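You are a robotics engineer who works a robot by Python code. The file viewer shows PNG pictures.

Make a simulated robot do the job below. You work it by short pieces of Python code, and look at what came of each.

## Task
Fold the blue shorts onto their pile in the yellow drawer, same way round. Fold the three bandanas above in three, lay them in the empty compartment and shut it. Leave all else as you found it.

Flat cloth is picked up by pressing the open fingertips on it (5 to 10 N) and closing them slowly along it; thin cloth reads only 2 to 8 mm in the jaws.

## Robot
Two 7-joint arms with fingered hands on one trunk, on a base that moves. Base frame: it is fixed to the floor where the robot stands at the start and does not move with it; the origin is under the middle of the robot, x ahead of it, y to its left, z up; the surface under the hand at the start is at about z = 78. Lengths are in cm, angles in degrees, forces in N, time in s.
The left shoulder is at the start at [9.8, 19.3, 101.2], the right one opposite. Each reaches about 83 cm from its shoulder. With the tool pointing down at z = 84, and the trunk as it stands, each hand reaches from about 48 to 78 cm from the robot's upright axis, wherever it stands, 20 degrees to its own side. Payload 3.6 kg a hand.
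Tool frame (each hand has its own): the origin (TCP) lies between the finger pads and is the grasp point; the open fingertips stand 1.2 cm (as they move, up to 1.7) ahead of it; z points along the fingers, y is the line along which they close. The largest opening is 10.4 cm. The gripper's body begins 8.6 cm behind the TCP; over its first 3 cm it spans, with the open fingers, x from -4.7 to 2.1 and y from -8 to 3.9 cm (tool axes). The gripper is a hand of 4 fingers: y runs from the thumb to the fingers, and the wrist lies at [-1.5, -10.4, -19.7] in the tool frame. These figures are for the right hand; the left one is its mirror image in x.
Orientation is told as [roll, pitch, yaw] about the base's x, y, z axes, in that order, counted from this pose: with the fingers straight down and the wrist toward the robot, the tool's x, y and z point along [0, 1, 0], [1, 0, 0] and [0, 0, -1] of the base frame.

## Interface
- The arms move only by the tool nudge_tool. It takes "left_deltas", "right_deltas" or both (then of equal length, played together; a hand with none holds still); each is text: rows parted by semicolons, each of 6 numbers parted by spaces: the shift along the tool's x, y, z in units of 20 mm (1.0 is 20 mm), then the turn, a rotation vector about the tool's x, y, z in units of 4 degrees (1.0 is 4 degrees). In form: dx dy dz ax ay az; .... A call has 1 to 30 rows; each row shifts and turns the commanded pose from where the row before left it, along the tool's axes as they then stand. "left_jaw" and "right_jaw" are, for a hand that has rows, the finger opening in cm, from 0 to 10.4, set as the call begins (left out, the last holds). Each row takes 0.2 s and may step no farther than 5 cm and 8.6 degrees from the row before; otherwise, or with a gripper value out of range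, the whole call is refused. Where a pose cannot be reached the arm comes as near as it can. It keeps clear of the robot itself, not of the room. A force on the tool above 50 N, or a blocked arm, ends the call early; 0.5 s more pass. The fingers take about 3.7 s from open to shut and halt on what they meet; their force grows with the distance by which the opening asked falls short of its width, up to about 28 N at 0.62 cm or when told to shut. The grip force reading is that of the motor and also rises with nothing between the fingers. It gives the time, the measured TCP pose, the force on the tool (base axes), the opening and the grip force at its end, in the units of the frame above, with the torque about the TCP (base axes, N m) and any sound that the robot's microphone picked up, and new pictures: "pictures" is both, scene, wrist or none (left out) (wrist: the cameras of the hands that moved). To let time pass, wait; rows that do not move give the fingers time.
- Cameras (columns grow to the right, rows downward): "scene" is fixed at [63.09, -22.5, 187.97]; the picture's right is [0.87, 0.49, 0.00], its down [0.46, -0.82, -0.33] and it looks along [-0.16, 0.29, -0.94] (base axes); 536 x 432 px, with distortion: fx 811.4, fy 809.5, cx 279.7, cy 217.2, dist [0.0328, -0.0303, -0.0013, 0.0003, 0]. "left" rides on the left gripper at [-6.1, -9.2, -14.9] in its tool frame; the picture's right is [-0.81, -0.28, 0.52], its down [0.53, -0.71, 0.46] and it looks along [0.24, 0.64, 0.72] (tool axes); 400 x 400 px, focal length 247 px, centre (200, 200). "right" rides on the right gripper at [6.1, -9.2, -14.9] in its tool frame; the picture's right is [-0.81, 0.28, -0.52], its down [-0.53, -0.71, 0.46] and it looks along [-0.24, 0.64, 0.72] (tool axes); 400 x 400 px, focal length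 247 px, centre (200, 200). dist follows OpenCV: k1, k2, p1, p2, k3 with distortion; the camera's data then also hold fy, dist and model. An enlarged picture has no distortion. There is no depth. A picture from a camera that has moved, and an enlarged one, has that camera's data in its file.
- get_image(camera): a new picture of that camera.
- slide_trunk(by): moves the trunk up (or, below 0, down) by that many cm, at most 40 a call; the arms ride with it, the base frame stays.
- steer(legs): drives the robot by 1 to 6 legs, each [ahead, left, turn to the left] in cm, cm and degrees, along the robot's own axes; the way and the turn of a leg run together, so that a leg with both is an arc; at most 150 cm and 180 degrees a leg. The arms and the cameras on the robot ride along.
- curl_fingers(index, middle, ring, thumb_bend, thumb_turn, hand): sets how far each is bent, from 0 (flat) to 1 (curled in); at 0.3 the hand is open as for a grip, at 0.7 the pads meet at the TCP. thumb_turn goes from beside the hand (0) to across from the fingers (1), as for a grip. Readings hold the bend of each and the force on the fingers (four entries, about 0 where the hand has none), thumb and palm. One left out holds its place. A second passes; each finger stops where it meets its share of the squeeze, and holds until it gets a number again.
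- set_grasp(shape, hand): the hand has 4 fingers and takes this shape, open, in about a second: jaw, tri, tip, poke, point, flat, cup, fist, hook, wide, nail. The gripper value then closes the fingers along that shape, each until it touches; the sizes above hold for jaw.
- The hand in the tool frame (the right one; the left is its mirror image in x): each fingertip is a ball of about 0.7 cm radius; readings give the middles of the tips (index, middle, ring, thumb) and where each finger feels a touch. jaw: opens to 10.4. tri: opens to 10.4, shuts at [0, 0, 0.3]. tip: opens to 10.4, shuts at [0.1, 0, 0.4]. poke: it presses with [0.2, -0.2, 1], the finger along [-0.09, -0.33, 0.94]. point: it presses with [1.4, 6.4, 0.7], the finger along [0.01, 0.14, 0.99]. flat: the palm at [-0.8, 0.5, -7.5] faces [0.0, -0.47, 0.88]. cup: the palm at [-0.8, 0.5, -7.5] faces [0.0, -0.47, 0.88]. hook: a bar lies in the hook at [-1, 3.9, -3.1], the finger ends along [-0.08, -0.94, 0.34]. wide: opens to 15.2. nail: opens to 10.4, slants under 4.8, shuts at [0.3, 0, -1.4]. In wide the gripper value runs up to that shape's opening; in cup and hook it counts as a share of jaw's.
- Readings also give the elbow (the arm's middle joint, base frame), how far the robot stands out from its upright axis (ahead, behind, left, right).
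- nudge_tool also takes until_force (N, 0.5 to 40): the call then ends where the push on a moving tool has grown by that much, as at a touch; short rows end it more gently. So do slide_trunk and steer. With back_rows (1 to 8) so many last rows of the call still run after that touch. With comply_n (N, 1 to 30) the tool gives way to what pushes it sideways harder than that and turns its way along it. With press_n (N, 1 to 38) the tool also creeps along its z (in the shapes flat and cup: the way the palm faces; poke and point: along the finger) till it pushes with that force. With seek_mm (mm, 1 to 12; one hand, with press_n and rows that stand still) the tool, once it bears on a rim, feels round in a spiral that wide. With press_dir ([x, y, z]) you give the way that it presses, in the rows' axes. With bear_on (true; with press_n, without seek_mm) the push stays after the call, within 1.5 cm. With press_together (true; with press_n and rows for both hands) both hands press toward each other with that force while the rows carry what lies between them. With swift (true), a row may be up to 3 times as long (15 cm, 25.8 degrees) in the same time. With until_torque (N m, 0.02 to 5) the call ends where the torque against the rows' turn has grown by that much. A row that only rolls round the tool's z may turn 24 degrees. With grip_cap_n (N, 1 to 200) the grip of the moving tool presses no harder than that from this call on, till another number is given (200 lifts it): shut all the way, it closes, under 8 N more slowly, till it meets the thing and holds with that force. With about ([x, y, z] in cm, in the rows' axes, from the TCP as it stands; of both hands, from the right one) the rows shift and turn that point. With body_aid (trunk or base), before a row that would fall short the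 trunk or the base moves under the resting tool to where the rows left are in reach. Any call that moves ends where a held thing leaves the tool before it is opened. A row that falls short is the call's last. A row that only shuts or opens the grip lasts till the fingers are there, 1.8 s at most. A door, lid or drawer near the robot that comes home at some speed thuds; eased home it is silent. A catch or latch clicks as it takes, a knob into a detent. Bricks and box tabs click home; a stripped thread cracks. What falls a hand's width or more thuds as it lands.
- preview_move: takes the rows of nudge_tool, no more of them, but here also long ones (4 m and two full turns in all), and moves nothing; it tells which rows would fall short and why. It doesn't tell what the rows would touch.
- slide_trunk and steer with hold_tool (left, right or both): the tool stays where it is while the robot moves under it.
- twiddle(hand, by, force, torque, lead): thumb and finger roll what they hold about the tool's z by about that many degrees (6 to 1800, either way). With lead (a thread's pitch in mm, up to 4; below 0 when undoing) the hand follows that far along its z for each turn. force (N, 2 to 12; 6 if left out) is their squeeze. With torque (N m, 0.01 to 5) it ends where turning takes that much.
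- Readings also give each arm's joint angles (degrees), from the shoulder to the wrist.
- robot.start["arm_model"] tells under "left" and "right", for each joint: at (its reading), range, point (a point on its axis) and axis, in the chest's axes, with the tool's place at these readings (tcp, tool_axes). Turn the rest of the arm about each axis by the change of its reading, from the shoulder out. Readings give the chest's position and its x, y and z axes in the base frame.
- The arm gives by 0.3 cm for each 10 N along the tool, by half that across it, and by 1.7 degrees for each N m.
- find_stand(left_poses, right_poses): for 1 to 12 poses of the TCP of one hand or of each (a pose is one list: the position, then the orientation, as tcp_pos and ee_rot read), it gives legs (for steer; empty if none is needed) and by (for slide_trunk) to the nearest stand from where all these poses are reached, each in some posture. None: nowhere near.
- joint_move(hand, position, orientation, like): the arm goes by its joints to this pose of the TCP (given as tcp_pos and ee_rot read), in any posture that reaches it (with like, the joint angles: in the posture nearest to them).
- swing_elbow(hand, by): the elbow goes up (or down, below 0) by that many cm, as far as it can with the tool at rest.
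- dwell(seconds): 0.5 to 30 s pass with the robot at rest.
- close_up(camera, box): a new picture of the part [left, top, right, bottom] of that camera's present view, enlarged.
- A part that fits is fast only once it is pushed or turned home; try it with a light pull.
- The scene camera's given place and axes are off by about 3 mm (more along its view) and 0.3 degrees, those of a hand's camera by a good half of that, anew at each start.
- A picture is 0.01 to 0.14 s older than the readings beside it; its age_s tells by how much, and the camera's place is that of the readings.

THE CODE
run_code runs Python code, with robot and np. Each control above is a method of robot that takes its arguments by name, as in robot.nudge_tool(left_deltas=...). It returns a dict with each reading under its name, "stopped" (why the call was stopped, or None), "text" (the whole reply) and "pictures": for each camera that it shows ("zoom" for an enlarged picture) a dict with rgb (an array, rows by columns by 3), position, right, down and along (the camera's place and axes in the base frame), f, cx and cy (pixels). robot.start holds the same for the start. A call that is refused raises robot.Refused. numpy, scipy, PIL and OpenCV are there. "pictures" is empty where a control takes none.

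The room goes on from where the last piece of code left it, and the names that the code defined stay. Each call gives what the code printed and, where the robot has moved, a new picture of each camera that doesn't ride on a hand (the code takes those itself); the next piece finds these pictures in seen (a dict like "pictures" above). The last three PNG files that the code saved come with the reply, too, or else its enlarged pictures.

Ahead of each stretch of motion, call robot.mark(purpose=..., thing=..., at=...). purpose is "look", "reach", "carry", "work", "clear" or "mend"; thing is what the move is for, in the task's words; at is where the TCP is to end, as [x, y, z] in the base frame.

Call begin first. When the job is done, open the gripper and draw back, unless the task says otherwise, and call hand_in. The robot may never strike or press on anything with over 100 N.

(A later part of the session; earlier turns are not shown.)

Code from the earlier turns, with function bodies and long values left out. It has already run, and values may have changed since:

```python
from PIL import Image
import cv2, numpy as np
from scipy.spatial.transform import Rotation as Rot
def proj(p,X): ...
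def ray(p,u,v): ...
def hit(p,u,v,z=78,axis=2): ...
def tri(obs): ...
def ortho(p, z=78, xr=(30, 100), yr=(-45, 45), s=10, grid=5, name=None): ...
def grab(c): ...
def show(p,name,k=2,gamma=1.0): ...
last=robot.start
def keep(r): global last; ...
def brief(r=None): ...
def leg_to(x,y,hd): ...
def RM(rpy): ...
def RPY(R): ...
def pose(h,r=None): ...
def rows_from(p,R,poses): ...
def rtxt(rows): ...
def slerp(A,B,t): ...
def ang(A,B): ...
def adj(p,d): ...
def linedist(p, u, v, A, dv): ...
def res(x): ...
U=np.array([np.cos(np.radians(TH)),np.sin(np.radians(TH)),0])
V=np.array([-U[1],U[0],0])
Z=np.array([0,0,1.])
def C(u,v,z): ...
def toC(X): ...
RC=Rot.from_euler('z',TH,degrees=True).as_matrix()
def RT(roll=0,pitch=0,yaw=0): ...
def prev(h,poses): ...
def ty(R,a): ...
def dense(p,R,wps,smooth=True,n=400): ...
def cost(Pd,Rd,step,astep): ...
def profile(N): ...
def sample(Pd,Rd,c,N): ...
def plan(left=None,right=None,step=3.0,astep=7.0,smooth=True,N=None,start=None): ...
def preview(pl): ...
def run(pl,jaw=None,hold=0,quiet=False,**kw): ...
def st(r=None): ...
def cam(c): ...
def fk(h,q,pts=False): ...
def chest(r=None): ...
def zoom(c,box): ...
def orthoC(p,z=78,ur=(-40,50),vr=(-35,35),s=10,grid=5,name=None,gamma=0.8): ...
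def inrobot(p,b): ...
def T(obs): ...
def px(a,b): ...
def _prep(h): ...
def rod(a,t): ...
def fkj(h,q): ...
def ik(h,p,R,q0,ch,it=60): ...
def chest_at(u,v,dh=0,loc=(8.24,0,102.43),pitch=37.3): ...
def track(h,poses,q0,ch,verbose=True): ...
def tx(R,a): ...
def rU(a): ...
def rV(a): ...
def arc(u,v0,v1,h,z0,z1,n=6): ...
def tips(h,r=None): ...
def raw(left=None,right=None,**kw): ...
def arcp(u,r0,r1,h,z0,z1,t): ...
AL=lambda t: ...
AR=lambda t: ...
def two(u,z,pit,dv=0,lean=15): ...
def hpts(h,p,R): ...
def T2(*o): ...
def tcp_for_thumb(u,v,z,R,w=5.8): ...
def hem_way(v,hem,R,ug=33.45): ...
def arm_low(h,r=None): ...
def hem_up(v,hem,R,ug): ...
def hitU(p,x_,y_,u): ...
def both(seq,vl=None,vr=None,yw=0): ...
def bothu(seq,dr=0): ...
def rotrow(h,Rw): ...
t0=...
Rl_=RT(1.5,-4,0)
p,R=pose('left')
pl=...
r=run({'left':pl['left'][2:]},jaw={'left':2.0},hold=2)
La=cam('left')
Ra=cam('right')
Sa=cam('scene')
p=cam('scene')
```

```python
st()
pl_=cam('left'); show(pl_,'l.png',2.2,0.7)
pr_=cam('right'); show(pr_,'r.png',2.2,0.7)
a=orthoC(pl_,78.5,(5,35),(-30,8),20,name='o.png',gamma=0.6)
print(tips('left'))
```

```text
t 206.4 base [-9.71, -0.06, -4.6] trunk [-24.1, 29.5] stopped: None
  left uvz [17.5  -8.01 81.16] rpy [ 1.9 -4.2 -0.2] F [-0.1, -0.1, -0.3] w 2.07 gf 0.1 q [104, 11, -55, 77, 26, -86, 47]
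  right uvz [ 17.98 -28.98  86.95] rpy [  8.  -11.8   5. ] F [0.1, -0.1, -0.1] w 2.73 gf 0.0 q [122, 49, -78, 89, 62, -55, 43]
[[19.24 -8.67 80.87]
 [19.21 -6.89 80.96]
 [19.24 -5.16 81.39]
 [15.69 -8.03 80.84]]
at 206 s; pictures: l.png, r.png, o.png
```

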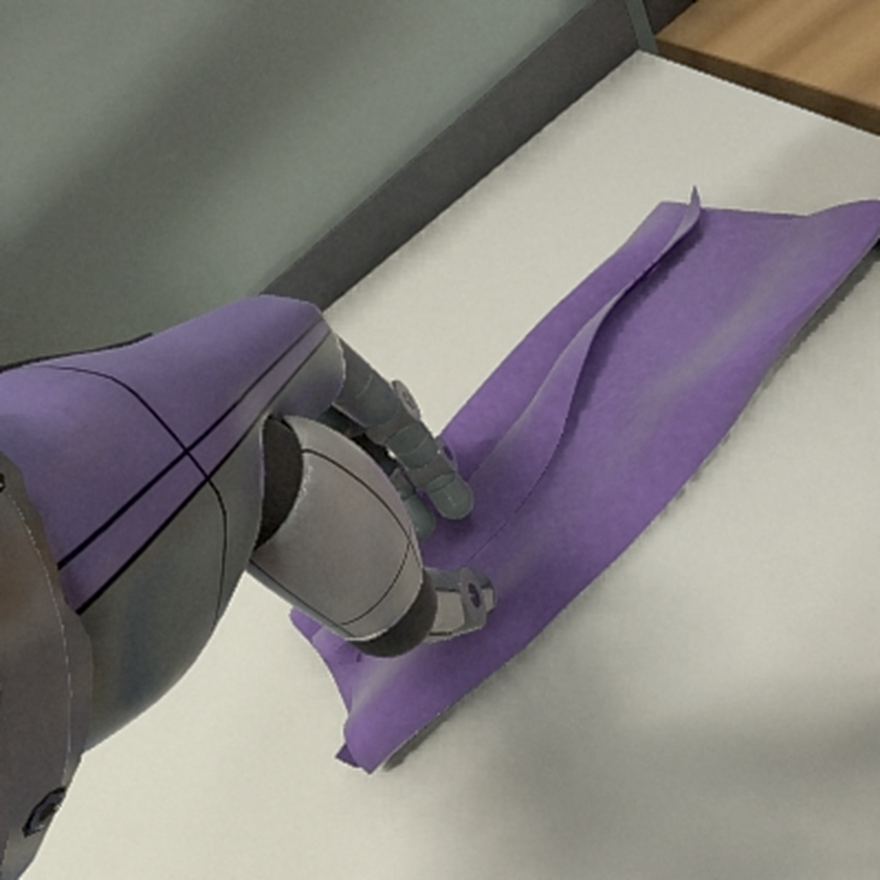

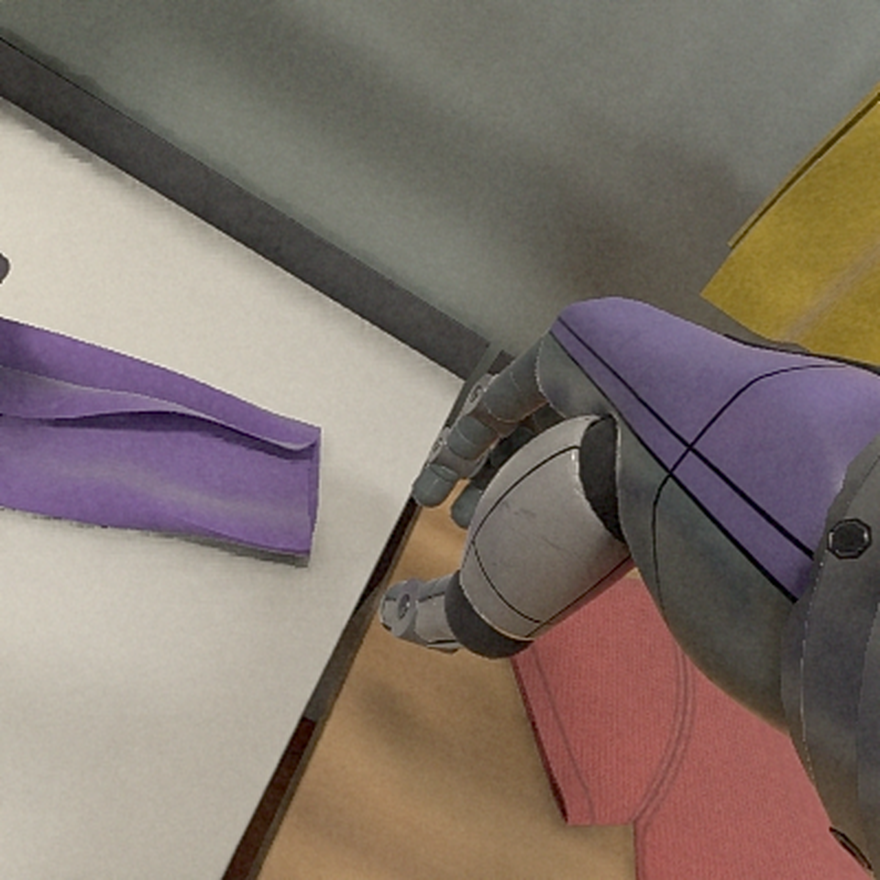

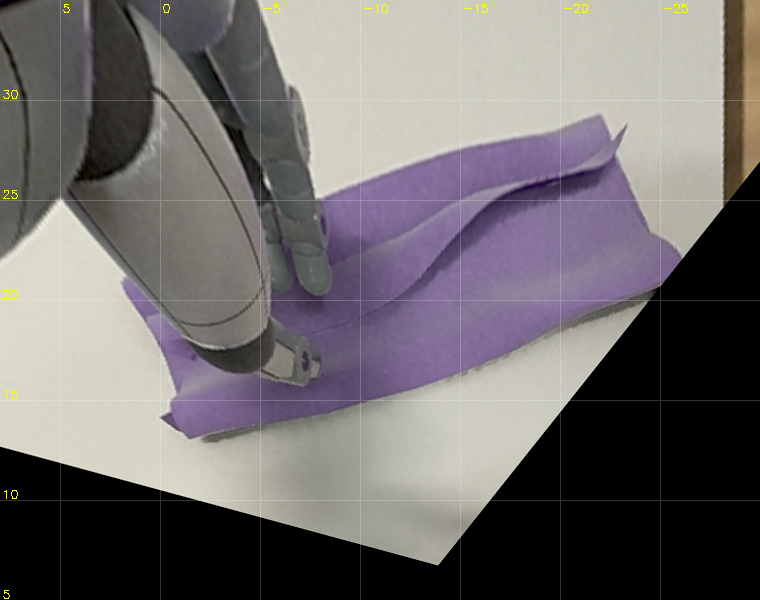

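```python
robot.mark(purpose='work',thing='purple bandana: smooth its turned-back edge',at=C(17.6,-7.8,79.4).tolist())
pl=plan(left=[(C(17.55,-7.8,79.9),RT(1.9,-4.4,14))],N=3)
r=run(pl)
r=raw(left=[np.zeros(6)]*5,press_n=4)
print(r['text'])
print(tips('left'))
```

```text
t 207.4 base [-9.71, -0.06, -4.6] trunk [-24.1, 29.5] stopped: None
  left uvz [17.5  -7.78 79.87] rpy [ 1.7 -4.2 13.9] F [-0.1, 0.1, -0.2] w 2.07 gf 0.1 q [104, 7, -56, 73, 18, -92, 59]
  right uvz [ 17.98 -28.99  86.94] rpy [  8.  -11.7   4.9] F [0.3, -0.2, -0.2] w 2.73 gf 0.1 q [122, 49, -78, 89, 62, -55, 43]
  >> left joints allow a turn about the tool's z of: [100.0, -50.0] | stops so far: 1
t 208.7 base [-9.71, -0.06, -4.6] trunk [-24.1, 29.5] stopped: None
  left uvz [17.6  -7.81 79.44] rpy [ 1.6 -4.3 13.8] F [-0.9, -0.3, 6.0] w 1.87 gf 0.0 q [103, 7, -56, 73, 18, -92, 59]
  right uvz [ 17.93 -28.99  86.98] rpy [  8.  -11.8   4.9] F [0.2, -0.2, -0.2] w 2.73 gf 0.1 q [122, 49, -78, 89, 62, -55, 43]
time: 208.7
left_tcp_pos: [59.29, -4.02, 79.44]
left_ee_rot: [1.6, -4.3, 9.1]
left_contact_force: [-0.9, -0.3, 6.0]
left_mean force: [-0.29, -0.1, 1.57]
left_torque: [0.0, 0.11, 0.02]
left_gripper_width: 1.87
left_grasp_force: 0.0
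left_shape: jaw
left_bend: [0.62, 0.62, 0.62, 0.63, 1.0]
left_finger forces: [0.1, 0.0, 0.1, 0.0, 0.0, 0.0]
left_fingertips: [[-0.66, 1.72, 0.4], [1.12, 1.69, 0.36], [2.86, 1.75, -0.01], [0.04, -1.72, 0.3]]
left_joint angles: [103.3, 6.8, -55.7, 72.9, 18.2, -91.5, 58.8]
left_elbow: [30.6, 17.1, 90.2]
right_tcp_pos: [57.88, -25.15, 86.98]
right_ee_rot: [8.0, -11.8, 0.2]
right_contact_force: [0.2, -0.2, -0.2]
right_mean force: [0.26, -0.18, -0.11]
right_torque: [0.05, 0.01, 0.04]
right_gripper_width: 2.73
right_grasp_force: 0.1
right_shape: jaw
right_bend: [0.59, 0.58, 0.59, 0.59, 1.0]
right_finger forces: [0.0, 0.0, 0.1, 0.1, 0.0, 0.1]
right_fingertips: [[0.55, 2.11, 0.4], [-1.13, 2.2, 0.45], [-2.82, 2.2, 0.03], [-0.01, -2.23, 0.27]]
right_joint angles: [121.7, 48.6, -77.6, 89.4, 61.7, -54.7, 43.1]
right_elbow: [18.8, -43.5, 99.8]
left joints allow a turn about the tool's z of: [100.0, -50.0]
trunk travel left (down, up): [-24.1, 29.5]
robot x, y, heading: [-9.71, -0.06, -4.6]
stands out: [75.0, 29.0, 28.0, 48.0]
chest position: [-1.97, -0.75, 102.57]
chest axes: [[0.7937, -0.0687, -0.6044], [0.0863, 0.9963, 0.0], [0.6022, -0.0522, 0.7967]]
stops so far: 1
[[19.45 -8.03 79.15]
 [18.99 -6.31 79.24]
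 [18.61 -4.62 79.66]
 [15.94 -8.17 79.01]]
at 209 s; pictures: scene
```

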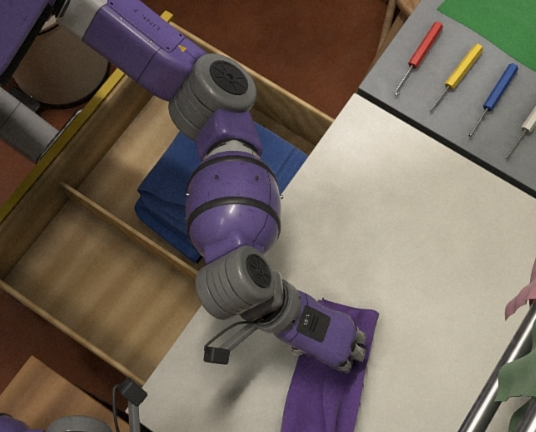

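```python
rows=[np.array([0,0.14,0,0,0,0.])+rotrow('left',Rot.from_rotvec(np.radians(d)*(pose('left')[1][:,0])).as_matrix()) for d in (1.2,0.5,0.3,0.2,0.1)]
print(rtxt(rows))
Rend=Rot.from_rotvec(np.radians(2.3)*(pose('left')[1][:,0])).as_matrix()@pose('left')[1]
print(RPY(RC.T@Rend))
```

```text
0.0000 0.1400 0.0000 0.3000 0.0000 -0.0000; 0.0000 0.1400 0.0000 0.1250 0.0000 -0.0000; 0.0000 0.1400 0.0000 0.0750 -0.0000 0.0000; 0.0000 0.1400 0.0000 0.0500 0.0000 0.0000; 0.0000 0.1400 0.0000 0.0250 -0.0000 -0.0000
[ 1.59646869 -2.00089452 13.86424171]
at 209 s; pictures: none, as the robot has not moved
```

```python
rows=[np.array([0,0.14,0,a/4,0,0.]) for a in (1.2,0.5,0.3,0.2,0.1,0.1,0.1,0.1,0.05,0.05)]+[np.zeros(6)]
r=raw(left=rows,left_jaw=7.6,press_n=4.5,pictures='wrist')
print(r['left_torque'],r['left_finger forces'],tips('left'))
pl_=cam('left'); show(pl_,'l.png',2.2,0.7)
pr_=cam('right'); show(pr_,'r.png',2.2,0.7)
a=orthoC(pl_,78.5,(5,35),(-30,8),20,name='o.png',gamma=0.6)
```

```text
t 211.4 base [-9.71, -0.06, -4.6] trunk [-24.1, 29.5] stopped: None
  left uvz [20.3  -7.08 79.28] rpy [ 1.8 -1.4 14. ] F [-0.2, -0.1, 3.0] w 7.37 gf 0.0 q [107, 4, -54, 60, 20, -87, 54]
  right uvz [ 17.95 -28.98  86.97] rpy [  8.  -11.8   5. ] F [0.2, -0.3, 0.1] w 2.73 gf 0.1 q [122, 49, -78, 89, 62, -55, 43]
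[0.0, 0.12, 0.01] [0.0, 0.0, 0.0, 0.1, 0.0, 0.0] [[24.83 -6.61 78.97]
 [24.49 -4.89 79.02]
 [24.04 -3.34 79.36]
 [16.   -8.13 78.86]]
at 211 s; pictures: scene, l.png, r.png, o.png
```

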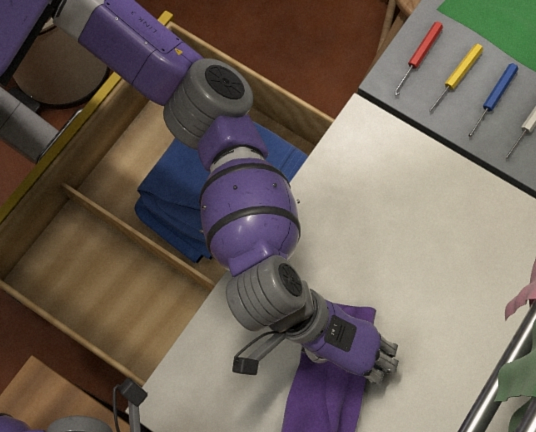

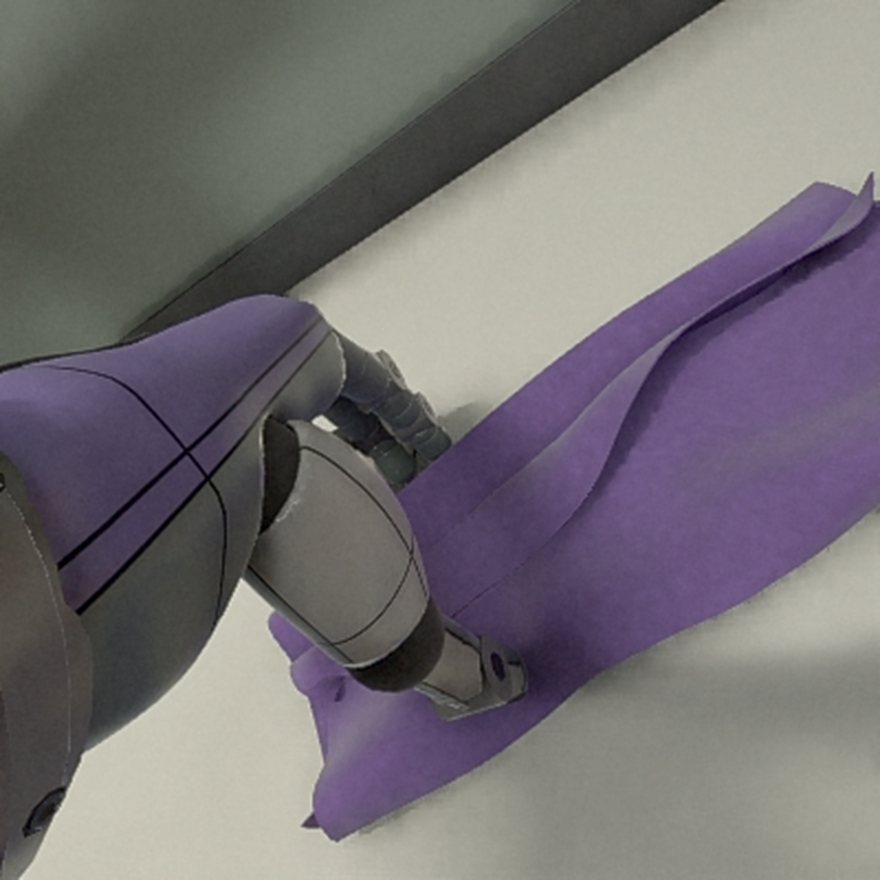

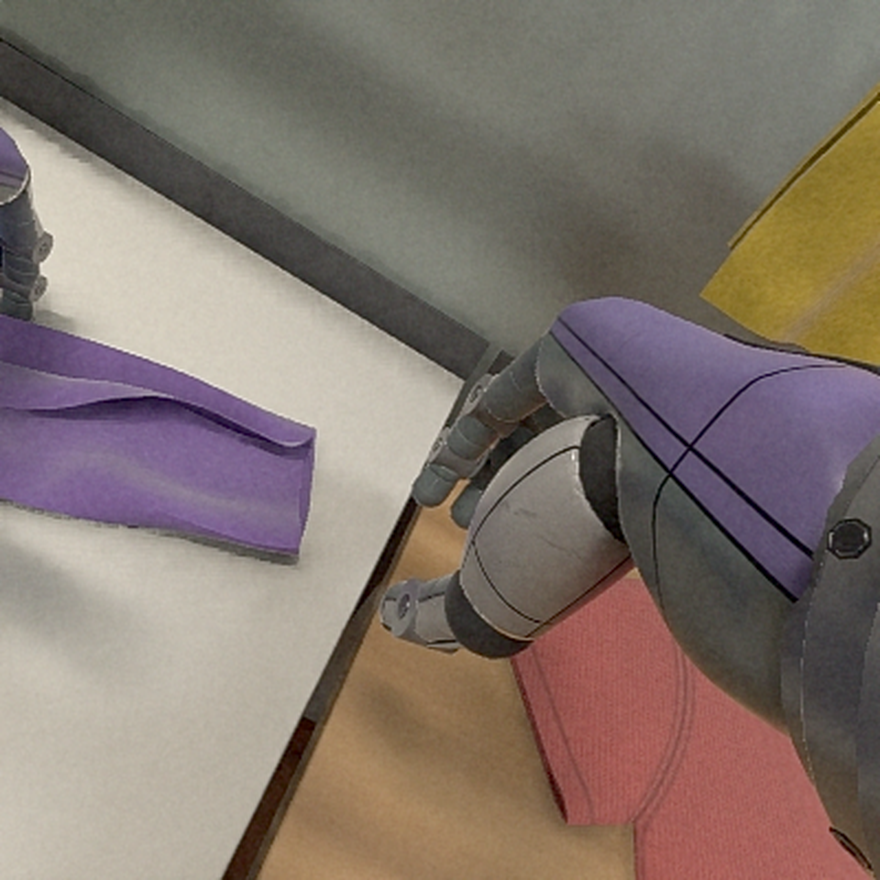

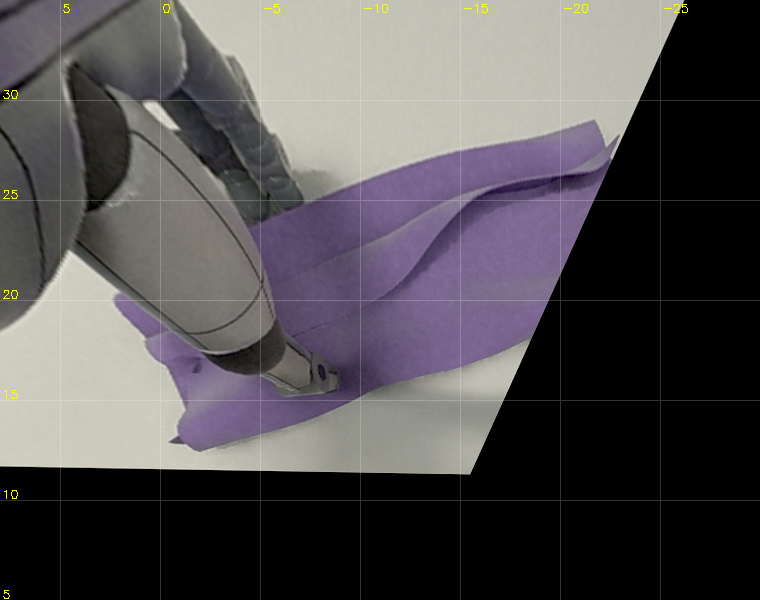

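```python
robot.mark(purpose='mend',thing='purple bandana: smooth its turned-back edge',at=C(17.6,-7.8,79.4).tolist())
r=run(plan(left=[(C(20.2,-7.1,80.6),RT(1.9,-2,14))],N=2),quiet=True)
pl=plan(left=[(C(18.6,-7.5,80.9),RT(1.9,-2.6,14)),(C(17.5,-7.8,80.5),RT(1.9,-2.9,14)),(C(17.5,-7.8,79.75),RT(1.9,-2.9,14))],N=11)
r=run(pl,jaw={'left':2.0})
T0=np.array(r['left_torque']);F0=np.array(r['left_contact_force']);print(T0,F0)
r=raw(left=[np.zeros(6)]*5,press_n=7)
def lever(h,r=None):
    r=r or last;p,R=pose(h,r);Tq=np.array(r[h+'_torque']);F=np.array(r[h+'_contact_force'])
    # contact point offset along tool y (cm): + fingers, - thumb
    ax=np.cross(R[:,1],Z);ax/=np.linalg.norm(ax)
    return round(float(100*(Tq@ax)/F[2]),2),round(float(F[2]),1)
print(r['left_torque'],lever('left'),tips('left'))
```

```text
>> left joints allow a turn about the tool's z of: [80.0, -40.0] | stops so far: 1
t 214.9 base [-9.71, -0.06, -4.6] trunk [-24.1, 29.5] stopped: None
  left uvz [17.5  -7.78 79.79] rpy [ 1.9 -3.1 14. ] F [0.1, 0.1, -0.1] w 1.87 gf 0.0 q [104, 6, -54, 72, 18, -93, 58]
  right uvz [ 17.98 -28.98  86.95] rpy [  8.  -11.8   4.9] F [0.1, -0.2, -0.1] w 2.73 gf 0.0 q [122, 49, -78, 89, 62, -55, 43]
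  >> left joints allow a turn about the tool's z of: [100.0, -50.0] | stops so far: 1
[0.   0.01 0.  ] [ 0.1  0.1 -0.1]
t 216.1 base [-9.71, -0.06, -4.6] trunk [-24.1, 29.5] stopped: None
  left uvz [17.57 -7.8  79.34] rpy [ 1.8 -3.  14. ] F [-1.5, -0.5, 6.9] w 1.95 gf 0.1 q [103, 6, -54, 72, 18, -92, 58]
  right uvz [ 17.93 -28.99  86.96] rpy [  8.  -11.8   4.9] F [0.2, -0.2, 0.1] w 2.73 gf 0.1 q [122, 49, -78, 89, 62, -55, 43]
[0.02, 0.14, 0.03] (-1.96, 6.9) [[19.37 -7.94 78.93]
 [18.91 -6.35 79.09]
 [18.68 -4.79 79.55]
 [15.8  -8.15 78.96]]
at 216 s; pictures: scene
```

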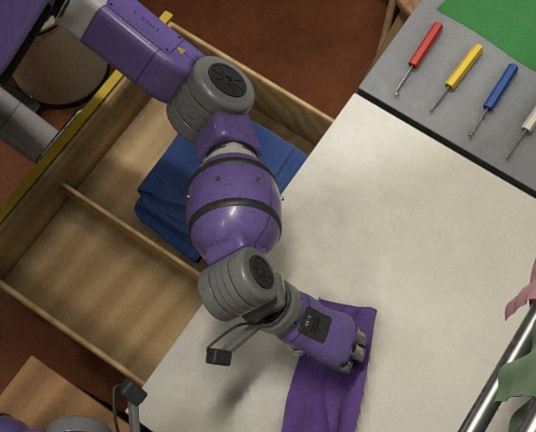

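```python
for k in range(3):
    r=keep(robot.nudge_tool(left_deltas=rtxt([np.array([0,0,0,1.3/4,0,0]),np.zeros(6)]),press_n=7))
    lv=lever('left');print(RPY(RC.T@pose('left')[1]).round(1),toC(pose('left')[0]).round(2),r['left_contact_force'],r['left_torque'],lv,tips('left')[:,2])
    if lv[0]>-0.9: break
```

```text
[ 1.5 -2.  14. ] [17.55 -7.78 79.29] [-1.4, 0.1, 6.9] [0.02, 0.11, 0.0] (-1.53, 6.9) [78.85 79.01 79.45 78.9 ]
[ 1.6 -1.  13.9] [17.59 -7.75 79.28] [-0.2, -0.1, 6.9] [-0.02, -0.09, -0.01] (1.24, 6.9) [78.94 78.97 79.42 78.9 ]
at 218 s; pictures: scene
```

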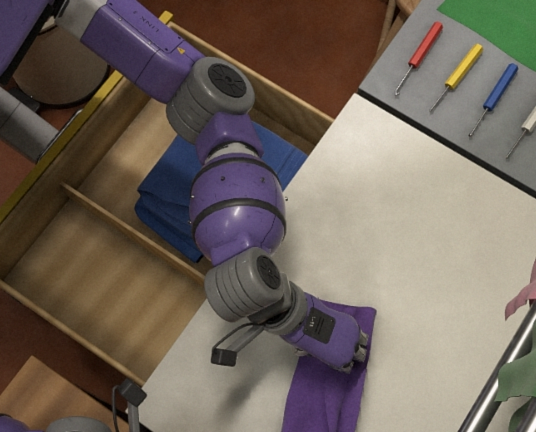

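```python
w=2.0;da=-0.35
for k in range(2):
    w+=1.1
    r=keep(robot.nudge_tool(left_deltas=rtxt([np.array([0,0.1375,0,da/4,0,0]),np.array([0,0.1375,0,0,0,0])]),left_jaw=w,press_n=9))
    lv=lever('left');half=w/2+0.75
    print(w,RPY(RC.T@pose('left')[1]).round(1),toC(pose('left')[0]).round(2),r['left_contact_force'],r['left_torque'],lv,tips('left')[[0,3]].tolist())
    da=-np.clip(lv[0]/half,-1,1)*0.5
pl_=cam('left'); show(pl_,'l.png',2.2,0.7)
a=orthoC(pl_,78.5,(5,35),(-30,8),20,name='o.png',gamma=0.6)
```

```text
3.1 [ 1.7 -0.9 13.9] [18.06 -7.69 79.21] [-1.4, -0.3, 7.9] [0.0, 0.06, 0.01] (-0.75, 7.9) [[20.57, -7.6, 78.88], [15.89, -8.21, 78.94]]
4.2 [ 1.7 -1.  13.9] [18.67 -7.53 79.24] [0.5, -0.3, 7.2] [0.0, 0.03, -0.01] (-0.41, 7.2) [[21.33, -7.44, 78.86], [16.06, -8.18, 79.03]]
at 220 s; pictures: scene, l.png, o.png
```

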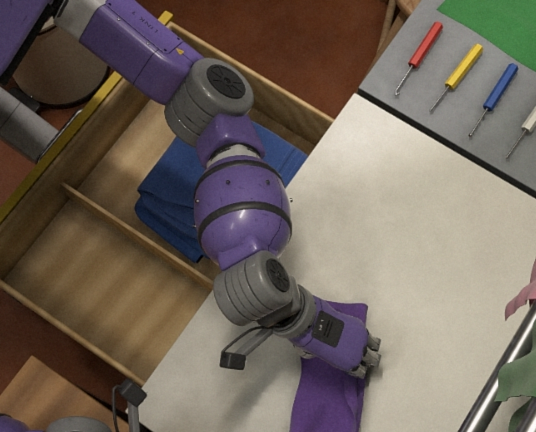

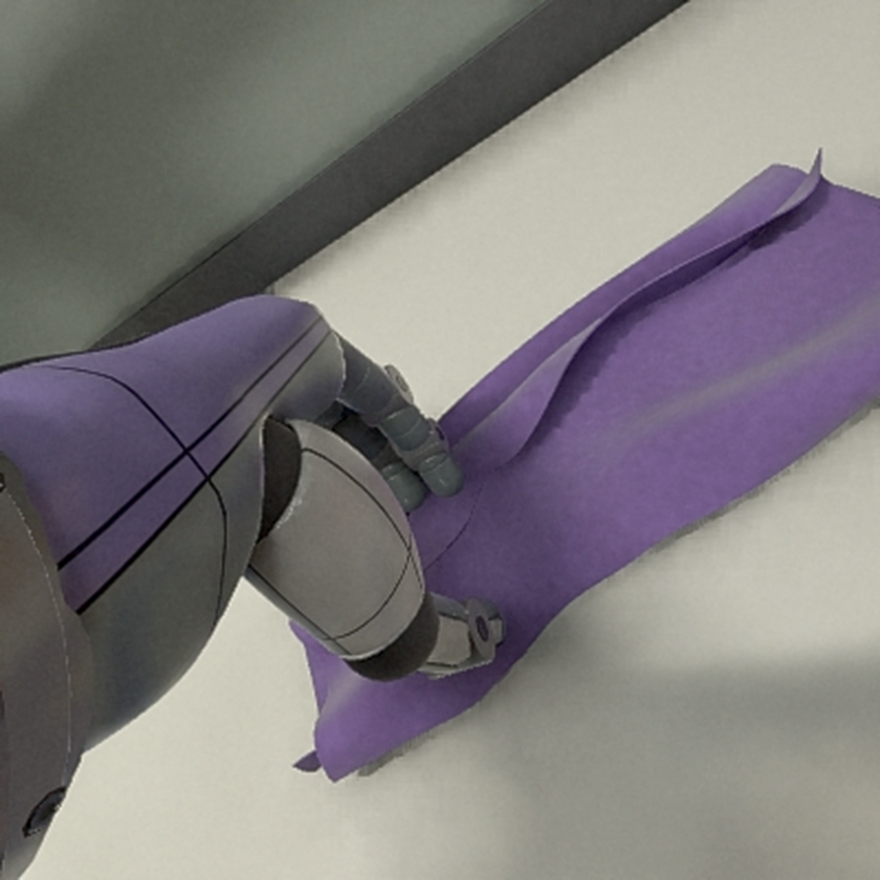

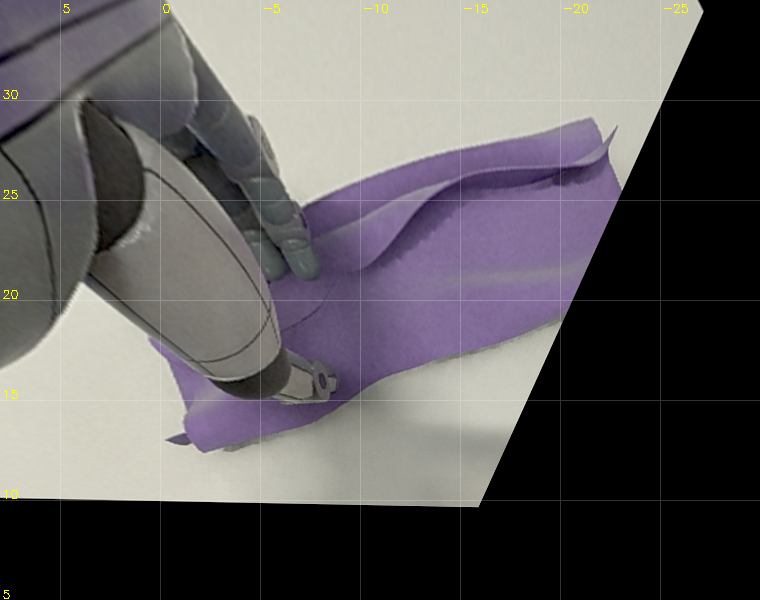

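```python
for k in range(3):
    w+=1.1
    r=keep(robot.nudge_tool(left_deltas=rtxt([np.array([0,0.1375,0,da/4,0,0]),np.array([0,0.1375,0,0,0,0])]),left_jaw=w,press_n=8))
    lv=lever('left');half=w/2+0.75
    print(w,RPY(RC.T@pose('left')[1]).round(1),toC(pose('left')[0]).round(2),r['left_contact_force'],r['left_torque'],lv,tips('left')[[0,3]].tolist())
    da=-np.clip(lv[0]/half,-1,1)*0.45
pl_=cam('left'); show(pl_,'l.png',2.2,0.7)
a=orthoC(pl_,78.5,(5,35),(-30,8),20,name='o.png',gamma=0.6)
pr_=cam('right'); show(pr_,'r.png',2.2,0.7)
```

```text
5.300000000000001 [ 1.7 -0.8 14. ] [19.27 -7.33 79.22] [1.7, -0.2, 7.1] [0.01, 0.26, 0.04] (-3.59, 7.1) [[22.97, -7.03, 78.88], [15.95, -8.18, 78.81]]
6.4 [ 1.5  0.1 14. ] [19.68 -7.25 79.21] [-1.6, -0.3, 7.2] [-0.02, 0.32, 0.01] (-4.43, 7.2) [[23.04, -6.94, 78.84], [15.83, -8.09, 78.91]]
7.5 [ 1.7  0.3 14. ] [20.23 -7.1  79.11] [-0.8, 0.4, 4.6] [0.01, -0.18, 0.02] (3.9, 4.6) [[24.64, -6.51, 78.68], [15.34, -8.35, 78.83]]
at 224 s; pictures: scene, l.png, o.png, r.png
```

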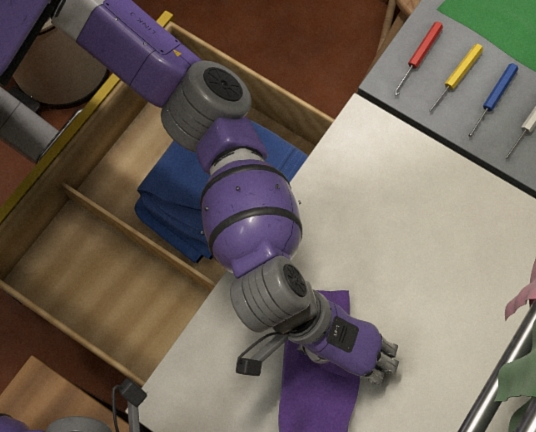

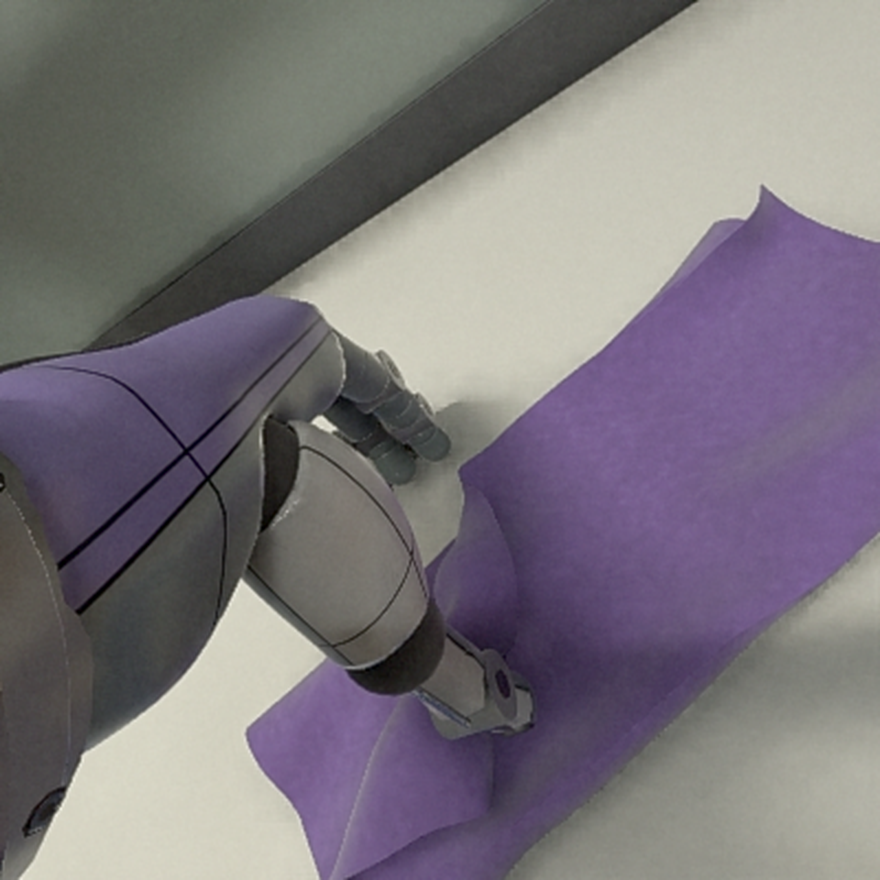

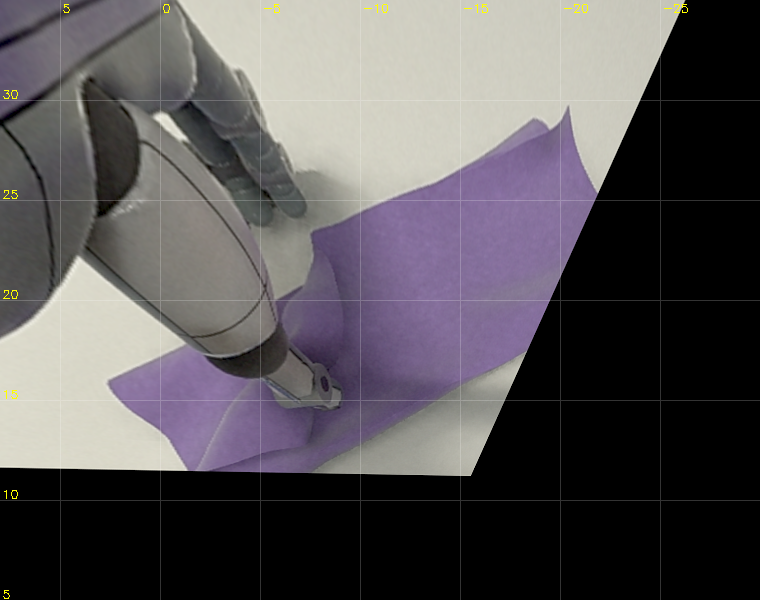

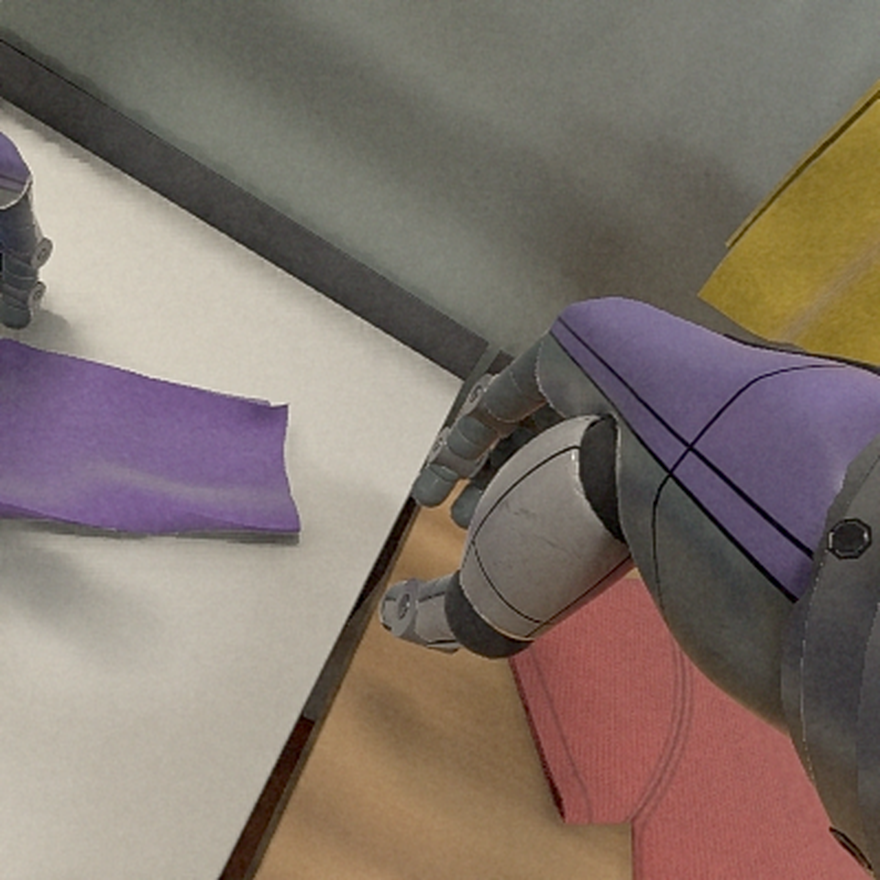

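```python
robot.mark(purpose='clear',thing='purple bandana',at=C(16,3,86).tolist())
pl=plan(left=[(C(20.2,-7.0,81.5),RT(1.7,0,14)),(C(18,-2,85),RT(1,-3,12)),(C(16,3,86),RT(0,-5,10))],step=2.5)
r=run(pl)
pl_=cam('left'); show(pl_,'l.png',2.2,0.7)
a=orthoC(pl_,78.5,(0,35),(-28,10),20,name='o.png',gamma=0.6)
ps=cam('scene'); a=orthoC(ps,78.5,(0,35),(-28,10),20,name='o2.png',gamma=0.6)
```

```text
t 226.6 base [-9.71, -0.06, -4.6] trunk [-24.1, 29.5] stopped: None
  left uvz [16.02  3.03 85.68] rpy [ 0.4 -5.2 10.2] F [0.1, -0.2, -0.2] w 7.68 gf 0.0 q [102, 23, -45, 90, 27, -96, 48]
  right uvz [ 17.98 -29.06  87.  ] rpy [  8.  -11.8   4.9] F [0.0, -0.3, 0.0] w 2.73 gf 0.2 q [122, 49, -78, 89, 62, -55, 43]
  >> left joints allow a turn about the tool's z of: [110.0, -40.0] | stops so far: 1
at 227 s; pictures: scene, l.png, o.png, o2.png
```

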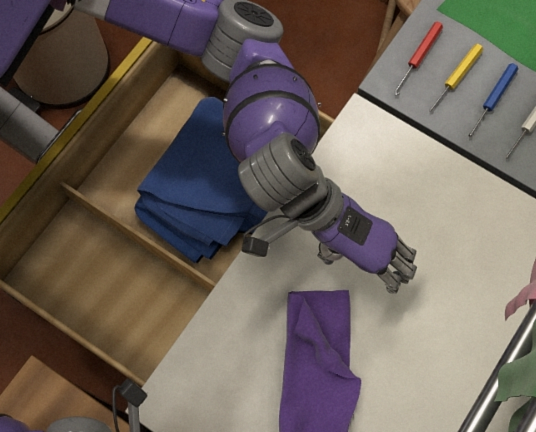

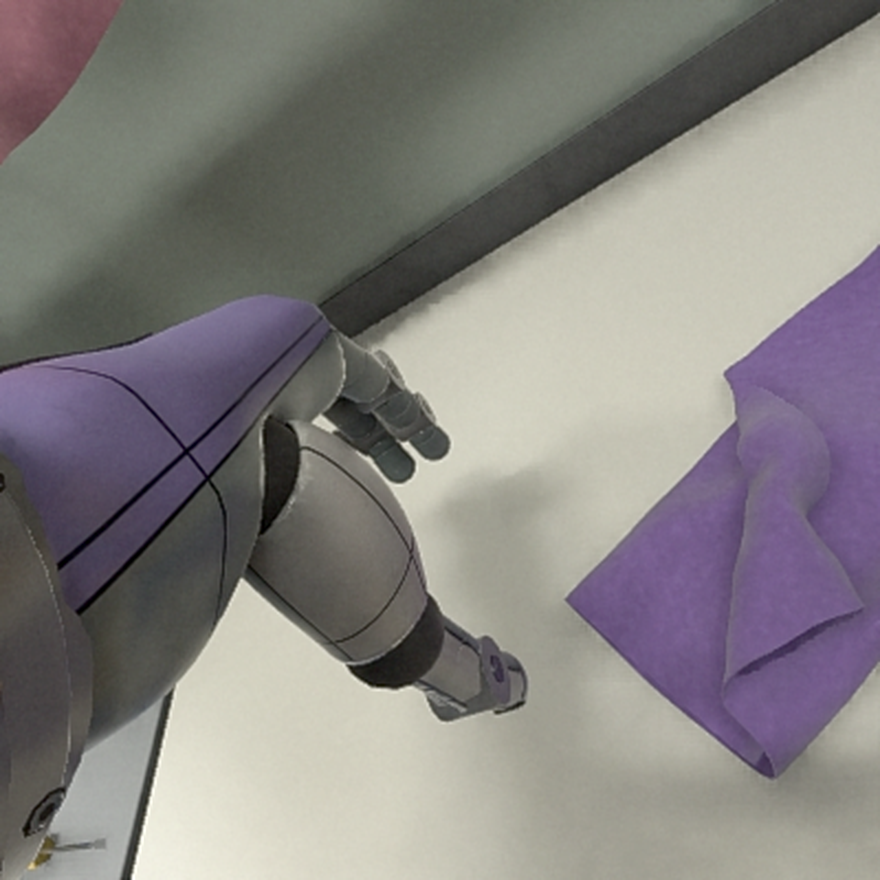

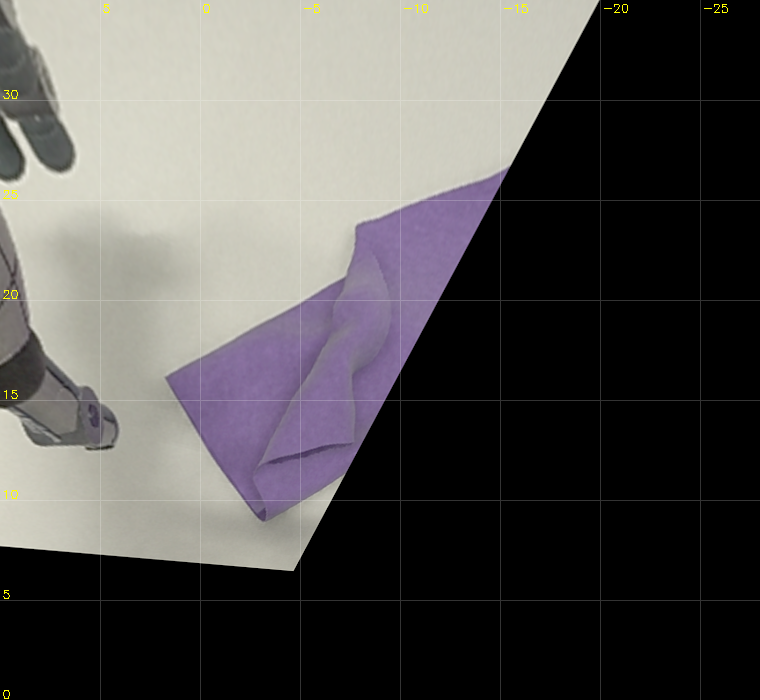

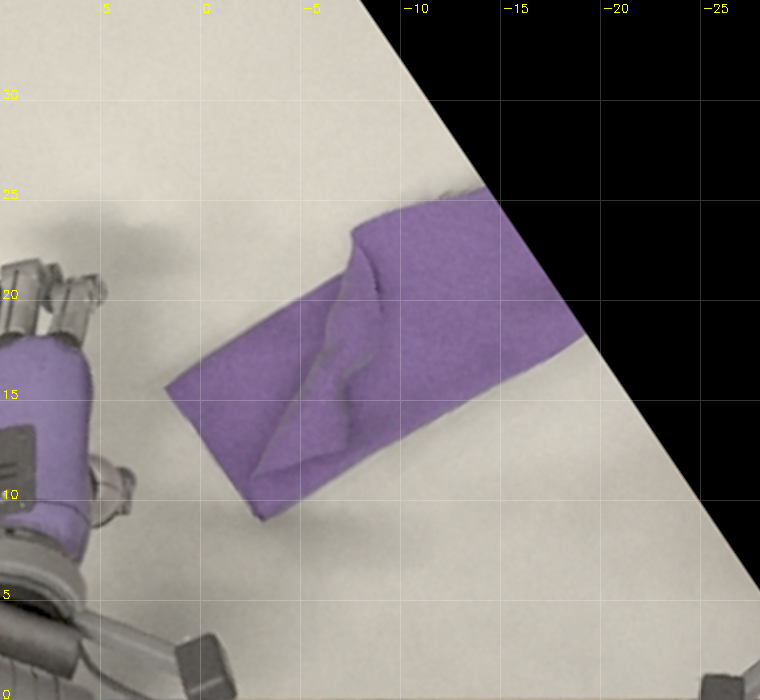

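```python
pr_=cam('right'); a=orthoC(pr_,78.4,(0,35),(-28,10),20,name='o.png',gamma=0.6)
z=zoom('left',[240,140,400,380]); show(z,'z.png',1.5,0.7)
def lean(R,a): return Rot.from_rotvec(np.radians(a)*R[:,1]).as_matrix()@R
for yaw in (60,75,90,105,120):
    for ln in (0,15,30):
        R=RT(0,0,yaw); 
        R1=lean(R,ln); 
        if (R1[:,2]@U)<-1e-3: R1=lean(R,-ln)
        t=prev('right',[(C(23,-20,79.4),R1)])
        print(yaw,ln,[l for l in t.split('\n') if 'fingertips' not in l][:3])
```

```text
60 0 ['right hand would fall short: row 1 (row 1: the arm is stretched; short by 0.8 cm and 3.0 degrees; the last pose is in reach with the trunk moved by -5.0 cm; with body_aid the robot looks for a place from which the rows are in reach)']
60 15 ['every row is in reach']
60 30 ['every row is in reach']
75 0 ['right hand would fall short: row 1 (row 1: the arm is stretched; short by 2.5 cm and 14.0 degrees; no clear posture reaches the last pose from here; it does with the base 10.0 cm ahead and 0.0 to the left; it does with the tool turned by [-10.0, -28.0, 0.0] degrees about the base axes; with body_aid the robot looks for a place from which the rows are in reach)']
75 15 ['every row is in reach']
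75 30 ['every row is in reach']
90 0 ['right hand would fall short: row 1 (row 1: the arm is stretched; short by 3.8 cm and 25.0 degrees; no clear posture reaches the last pose from here; it does with the base 10.0 cm ahead and 0.0 to the left and the trunk moved by -15.0; with body_aid the robot looks for a place from which the rows are in reach)']
90 15 ['right hand would fall short: row 1 (row 1: the arm is stretched; short by 0.9 cm and 6.0 degrees; the last pose is in reach with the trunk moved by -5.0 cm; with body_aid the robot looks for a place from which the rows are in reach)']
90 30 ['every row is in reach']
105 0 ['right hand would fall short: row 1 (row 1: the arm is stretched; short by 4.9 cm and 38.0 degrees; no clear posture reaches the last pose from here; it does with the base 20.0 cm ahead and 0.0 to the left; with body_aid the robot looks for a place from which the rows are in reach)']
105 15 ['right hand would fall short: row 1 (row 1: the arm is stretched; short by 2.7 cm and 21.0 degrees; no clear posture reaches the last pose from here; it does with the base 10.0 cm ahead and 0.0 to the left; it does with the tool turned by [5.0, -29.0, 0.0] degrees about the base axes; with body_aid the robot looks for a place from which the rows are in reach)']
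105 30 ['every row is in reach']
120 0 ['right hand would fall short: row 1 (row 1: the arm is stretched; short by 5.7 cm and 51.0 degrees; no clear posture reaches the last pose from here; it does with the base 20.0 cm ahead and 0.0 to the left; with body_aid the robot looks for a place from which the rows are in reach)']
120 15 ['right hand would fall short: row 1 (row 1: the arm is stretched; short by 4.1 cm and 37.0 degrees; no clear posture reaches the last pose from here; it does with the base 10.0 cm ahead and 0.0 to the left and the trunk moved by -15.0; with body_aid the robot looks for a place from which the rows are in reach)']
120 30 ['right hand would fall short: row 1 (row 1: the arm is stretched; short by 2.0 cm and 17.0 degrees; the last pose is in reach with the trunk moved by -15.0 cm; with body_aid the robot looks for a place from which the rows are in reach)']
at 227 s; pictures: scene, o.png, z.png
```

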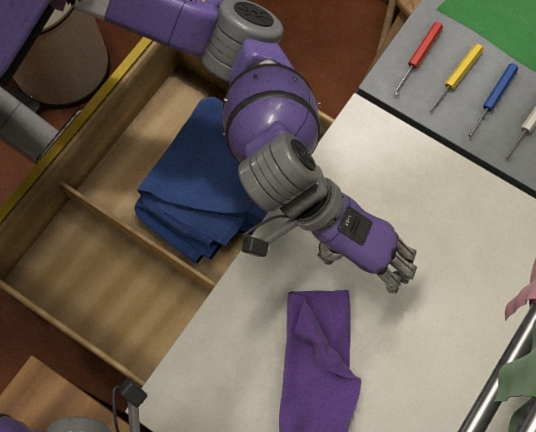

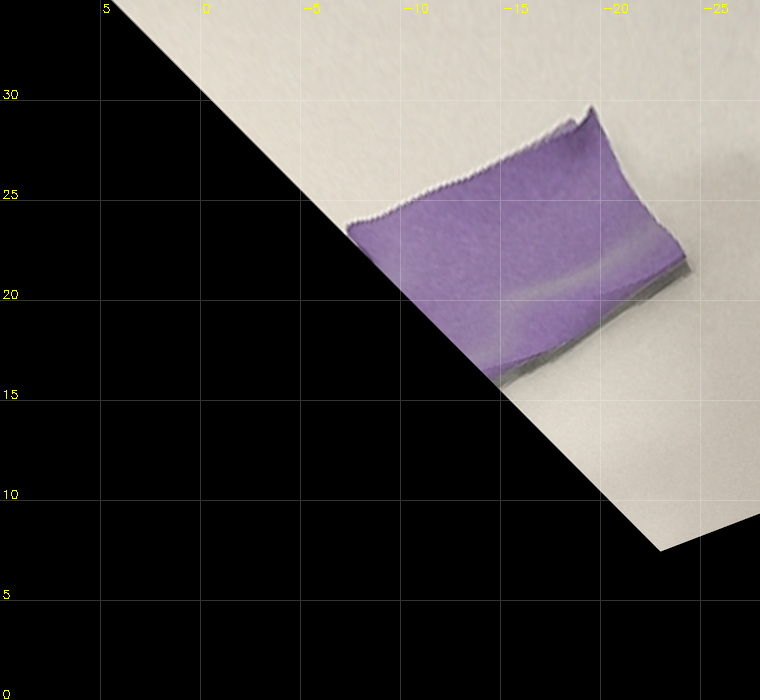

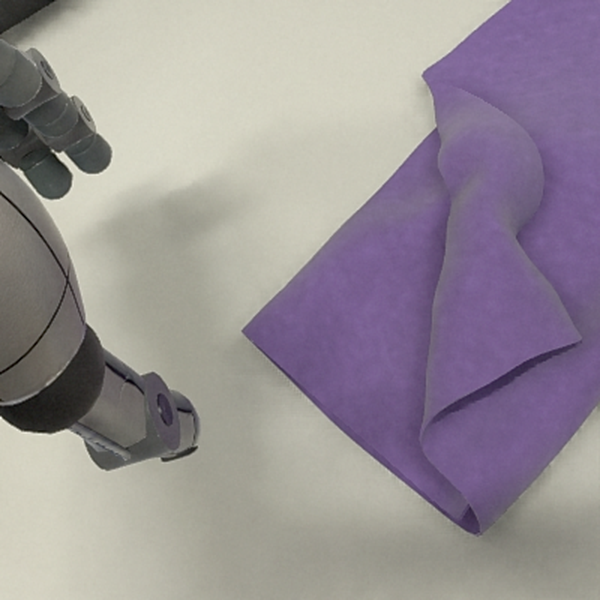

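```python
def thumb_pose(u,v,z,R,w): return (C(u,v,z)-R@np.array([0,-(w/2+0.75),0.3]),R)
Pc=np.array([16.3,-6.6])
def arc(t):
    a=np.radians(-58-60*t);rad=16.7+1.2*t
    return Pc+rad*np.array([np.cos(a),np.sin(a)])
def Rarc(t):
    R=RT(0,-16+11*t,60)
    return lean(R,sg*(12*(1-t)+1.5*t))
R=RT(0,0,60);sg=1 if lean(R,10)[:,2]@U>0 else -1;print(sg)
drag=[thumb_pose(*arc(t),78.92,Rarc(t),3.3) for t in np.linspace(0,1,7)]
print([toC(p).round(1).tolist() for p,_ in drag],[RPY(RC.T@R).round(1).tolist() for _,R in (drag[0],drag[-1])])
print(prev('right',drag).split('\n')[0])
lay=[(C(11,-17,90),RT(0,-10,55)),(C(10,-15,104),RT(0,-25,35)),(C(-3,-15,104),RT(0,-25,10)),(C(-4,-15,88),RT(0,-15,0)),(C(-11,-15,80),RT(0,-10,0)),(C(-18,-15,73),RT(0,-5,0)),(C(-24,-15,65.6),RT(0,-2,0))]
print(prev('right',drag+lay))
for yw in (0,20,-20):
  print(robot.find_stand(right_poses=[list(C(u,-15,z))+list(RPY(RT(0,p_,yw))) for u,z,p_ in [(-4,88,-15),(-11,80,-10),(-18,73,-5),(-24,65.6,-2)]]).get('text')[:200])
```

```text
-1
[[26.2, -18.8, 79.9], [23.7, -20.3, 79.8], [21.0, -21.3, 79.7], [18.0, -21.9, 79.7], [15.0, -21.9, 79.6], [12.0, -21.4, 79.5], [9.1, -20.4, 79.4]] [[-12.0, -16.0, 60.0], [-1.5, -5.0, 60.0]]
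every row is in reach
right hand would fall short: row 12, 13, 14 (row 12: joint 4 at its end (1 is at the shoulder); short by 6.7 cm and 3.0 degrees; the last pose is in reach with the trunk moved by 5.0 cm; with body_aid the robot looks for a place from which the rows are in reach)
right fingertips at the last pose, as now bent (base frame): [[19.4, -7.4, 65.3], [19.2, -9.1, 65.3], [19.1, -10.8, 65.7], [14.8, -7.6, 65.2]]
legs: []
by: 10.0
legs: []
by: 10.0
legs: []
by: 10.0
at 227 s; pictures: scene
```

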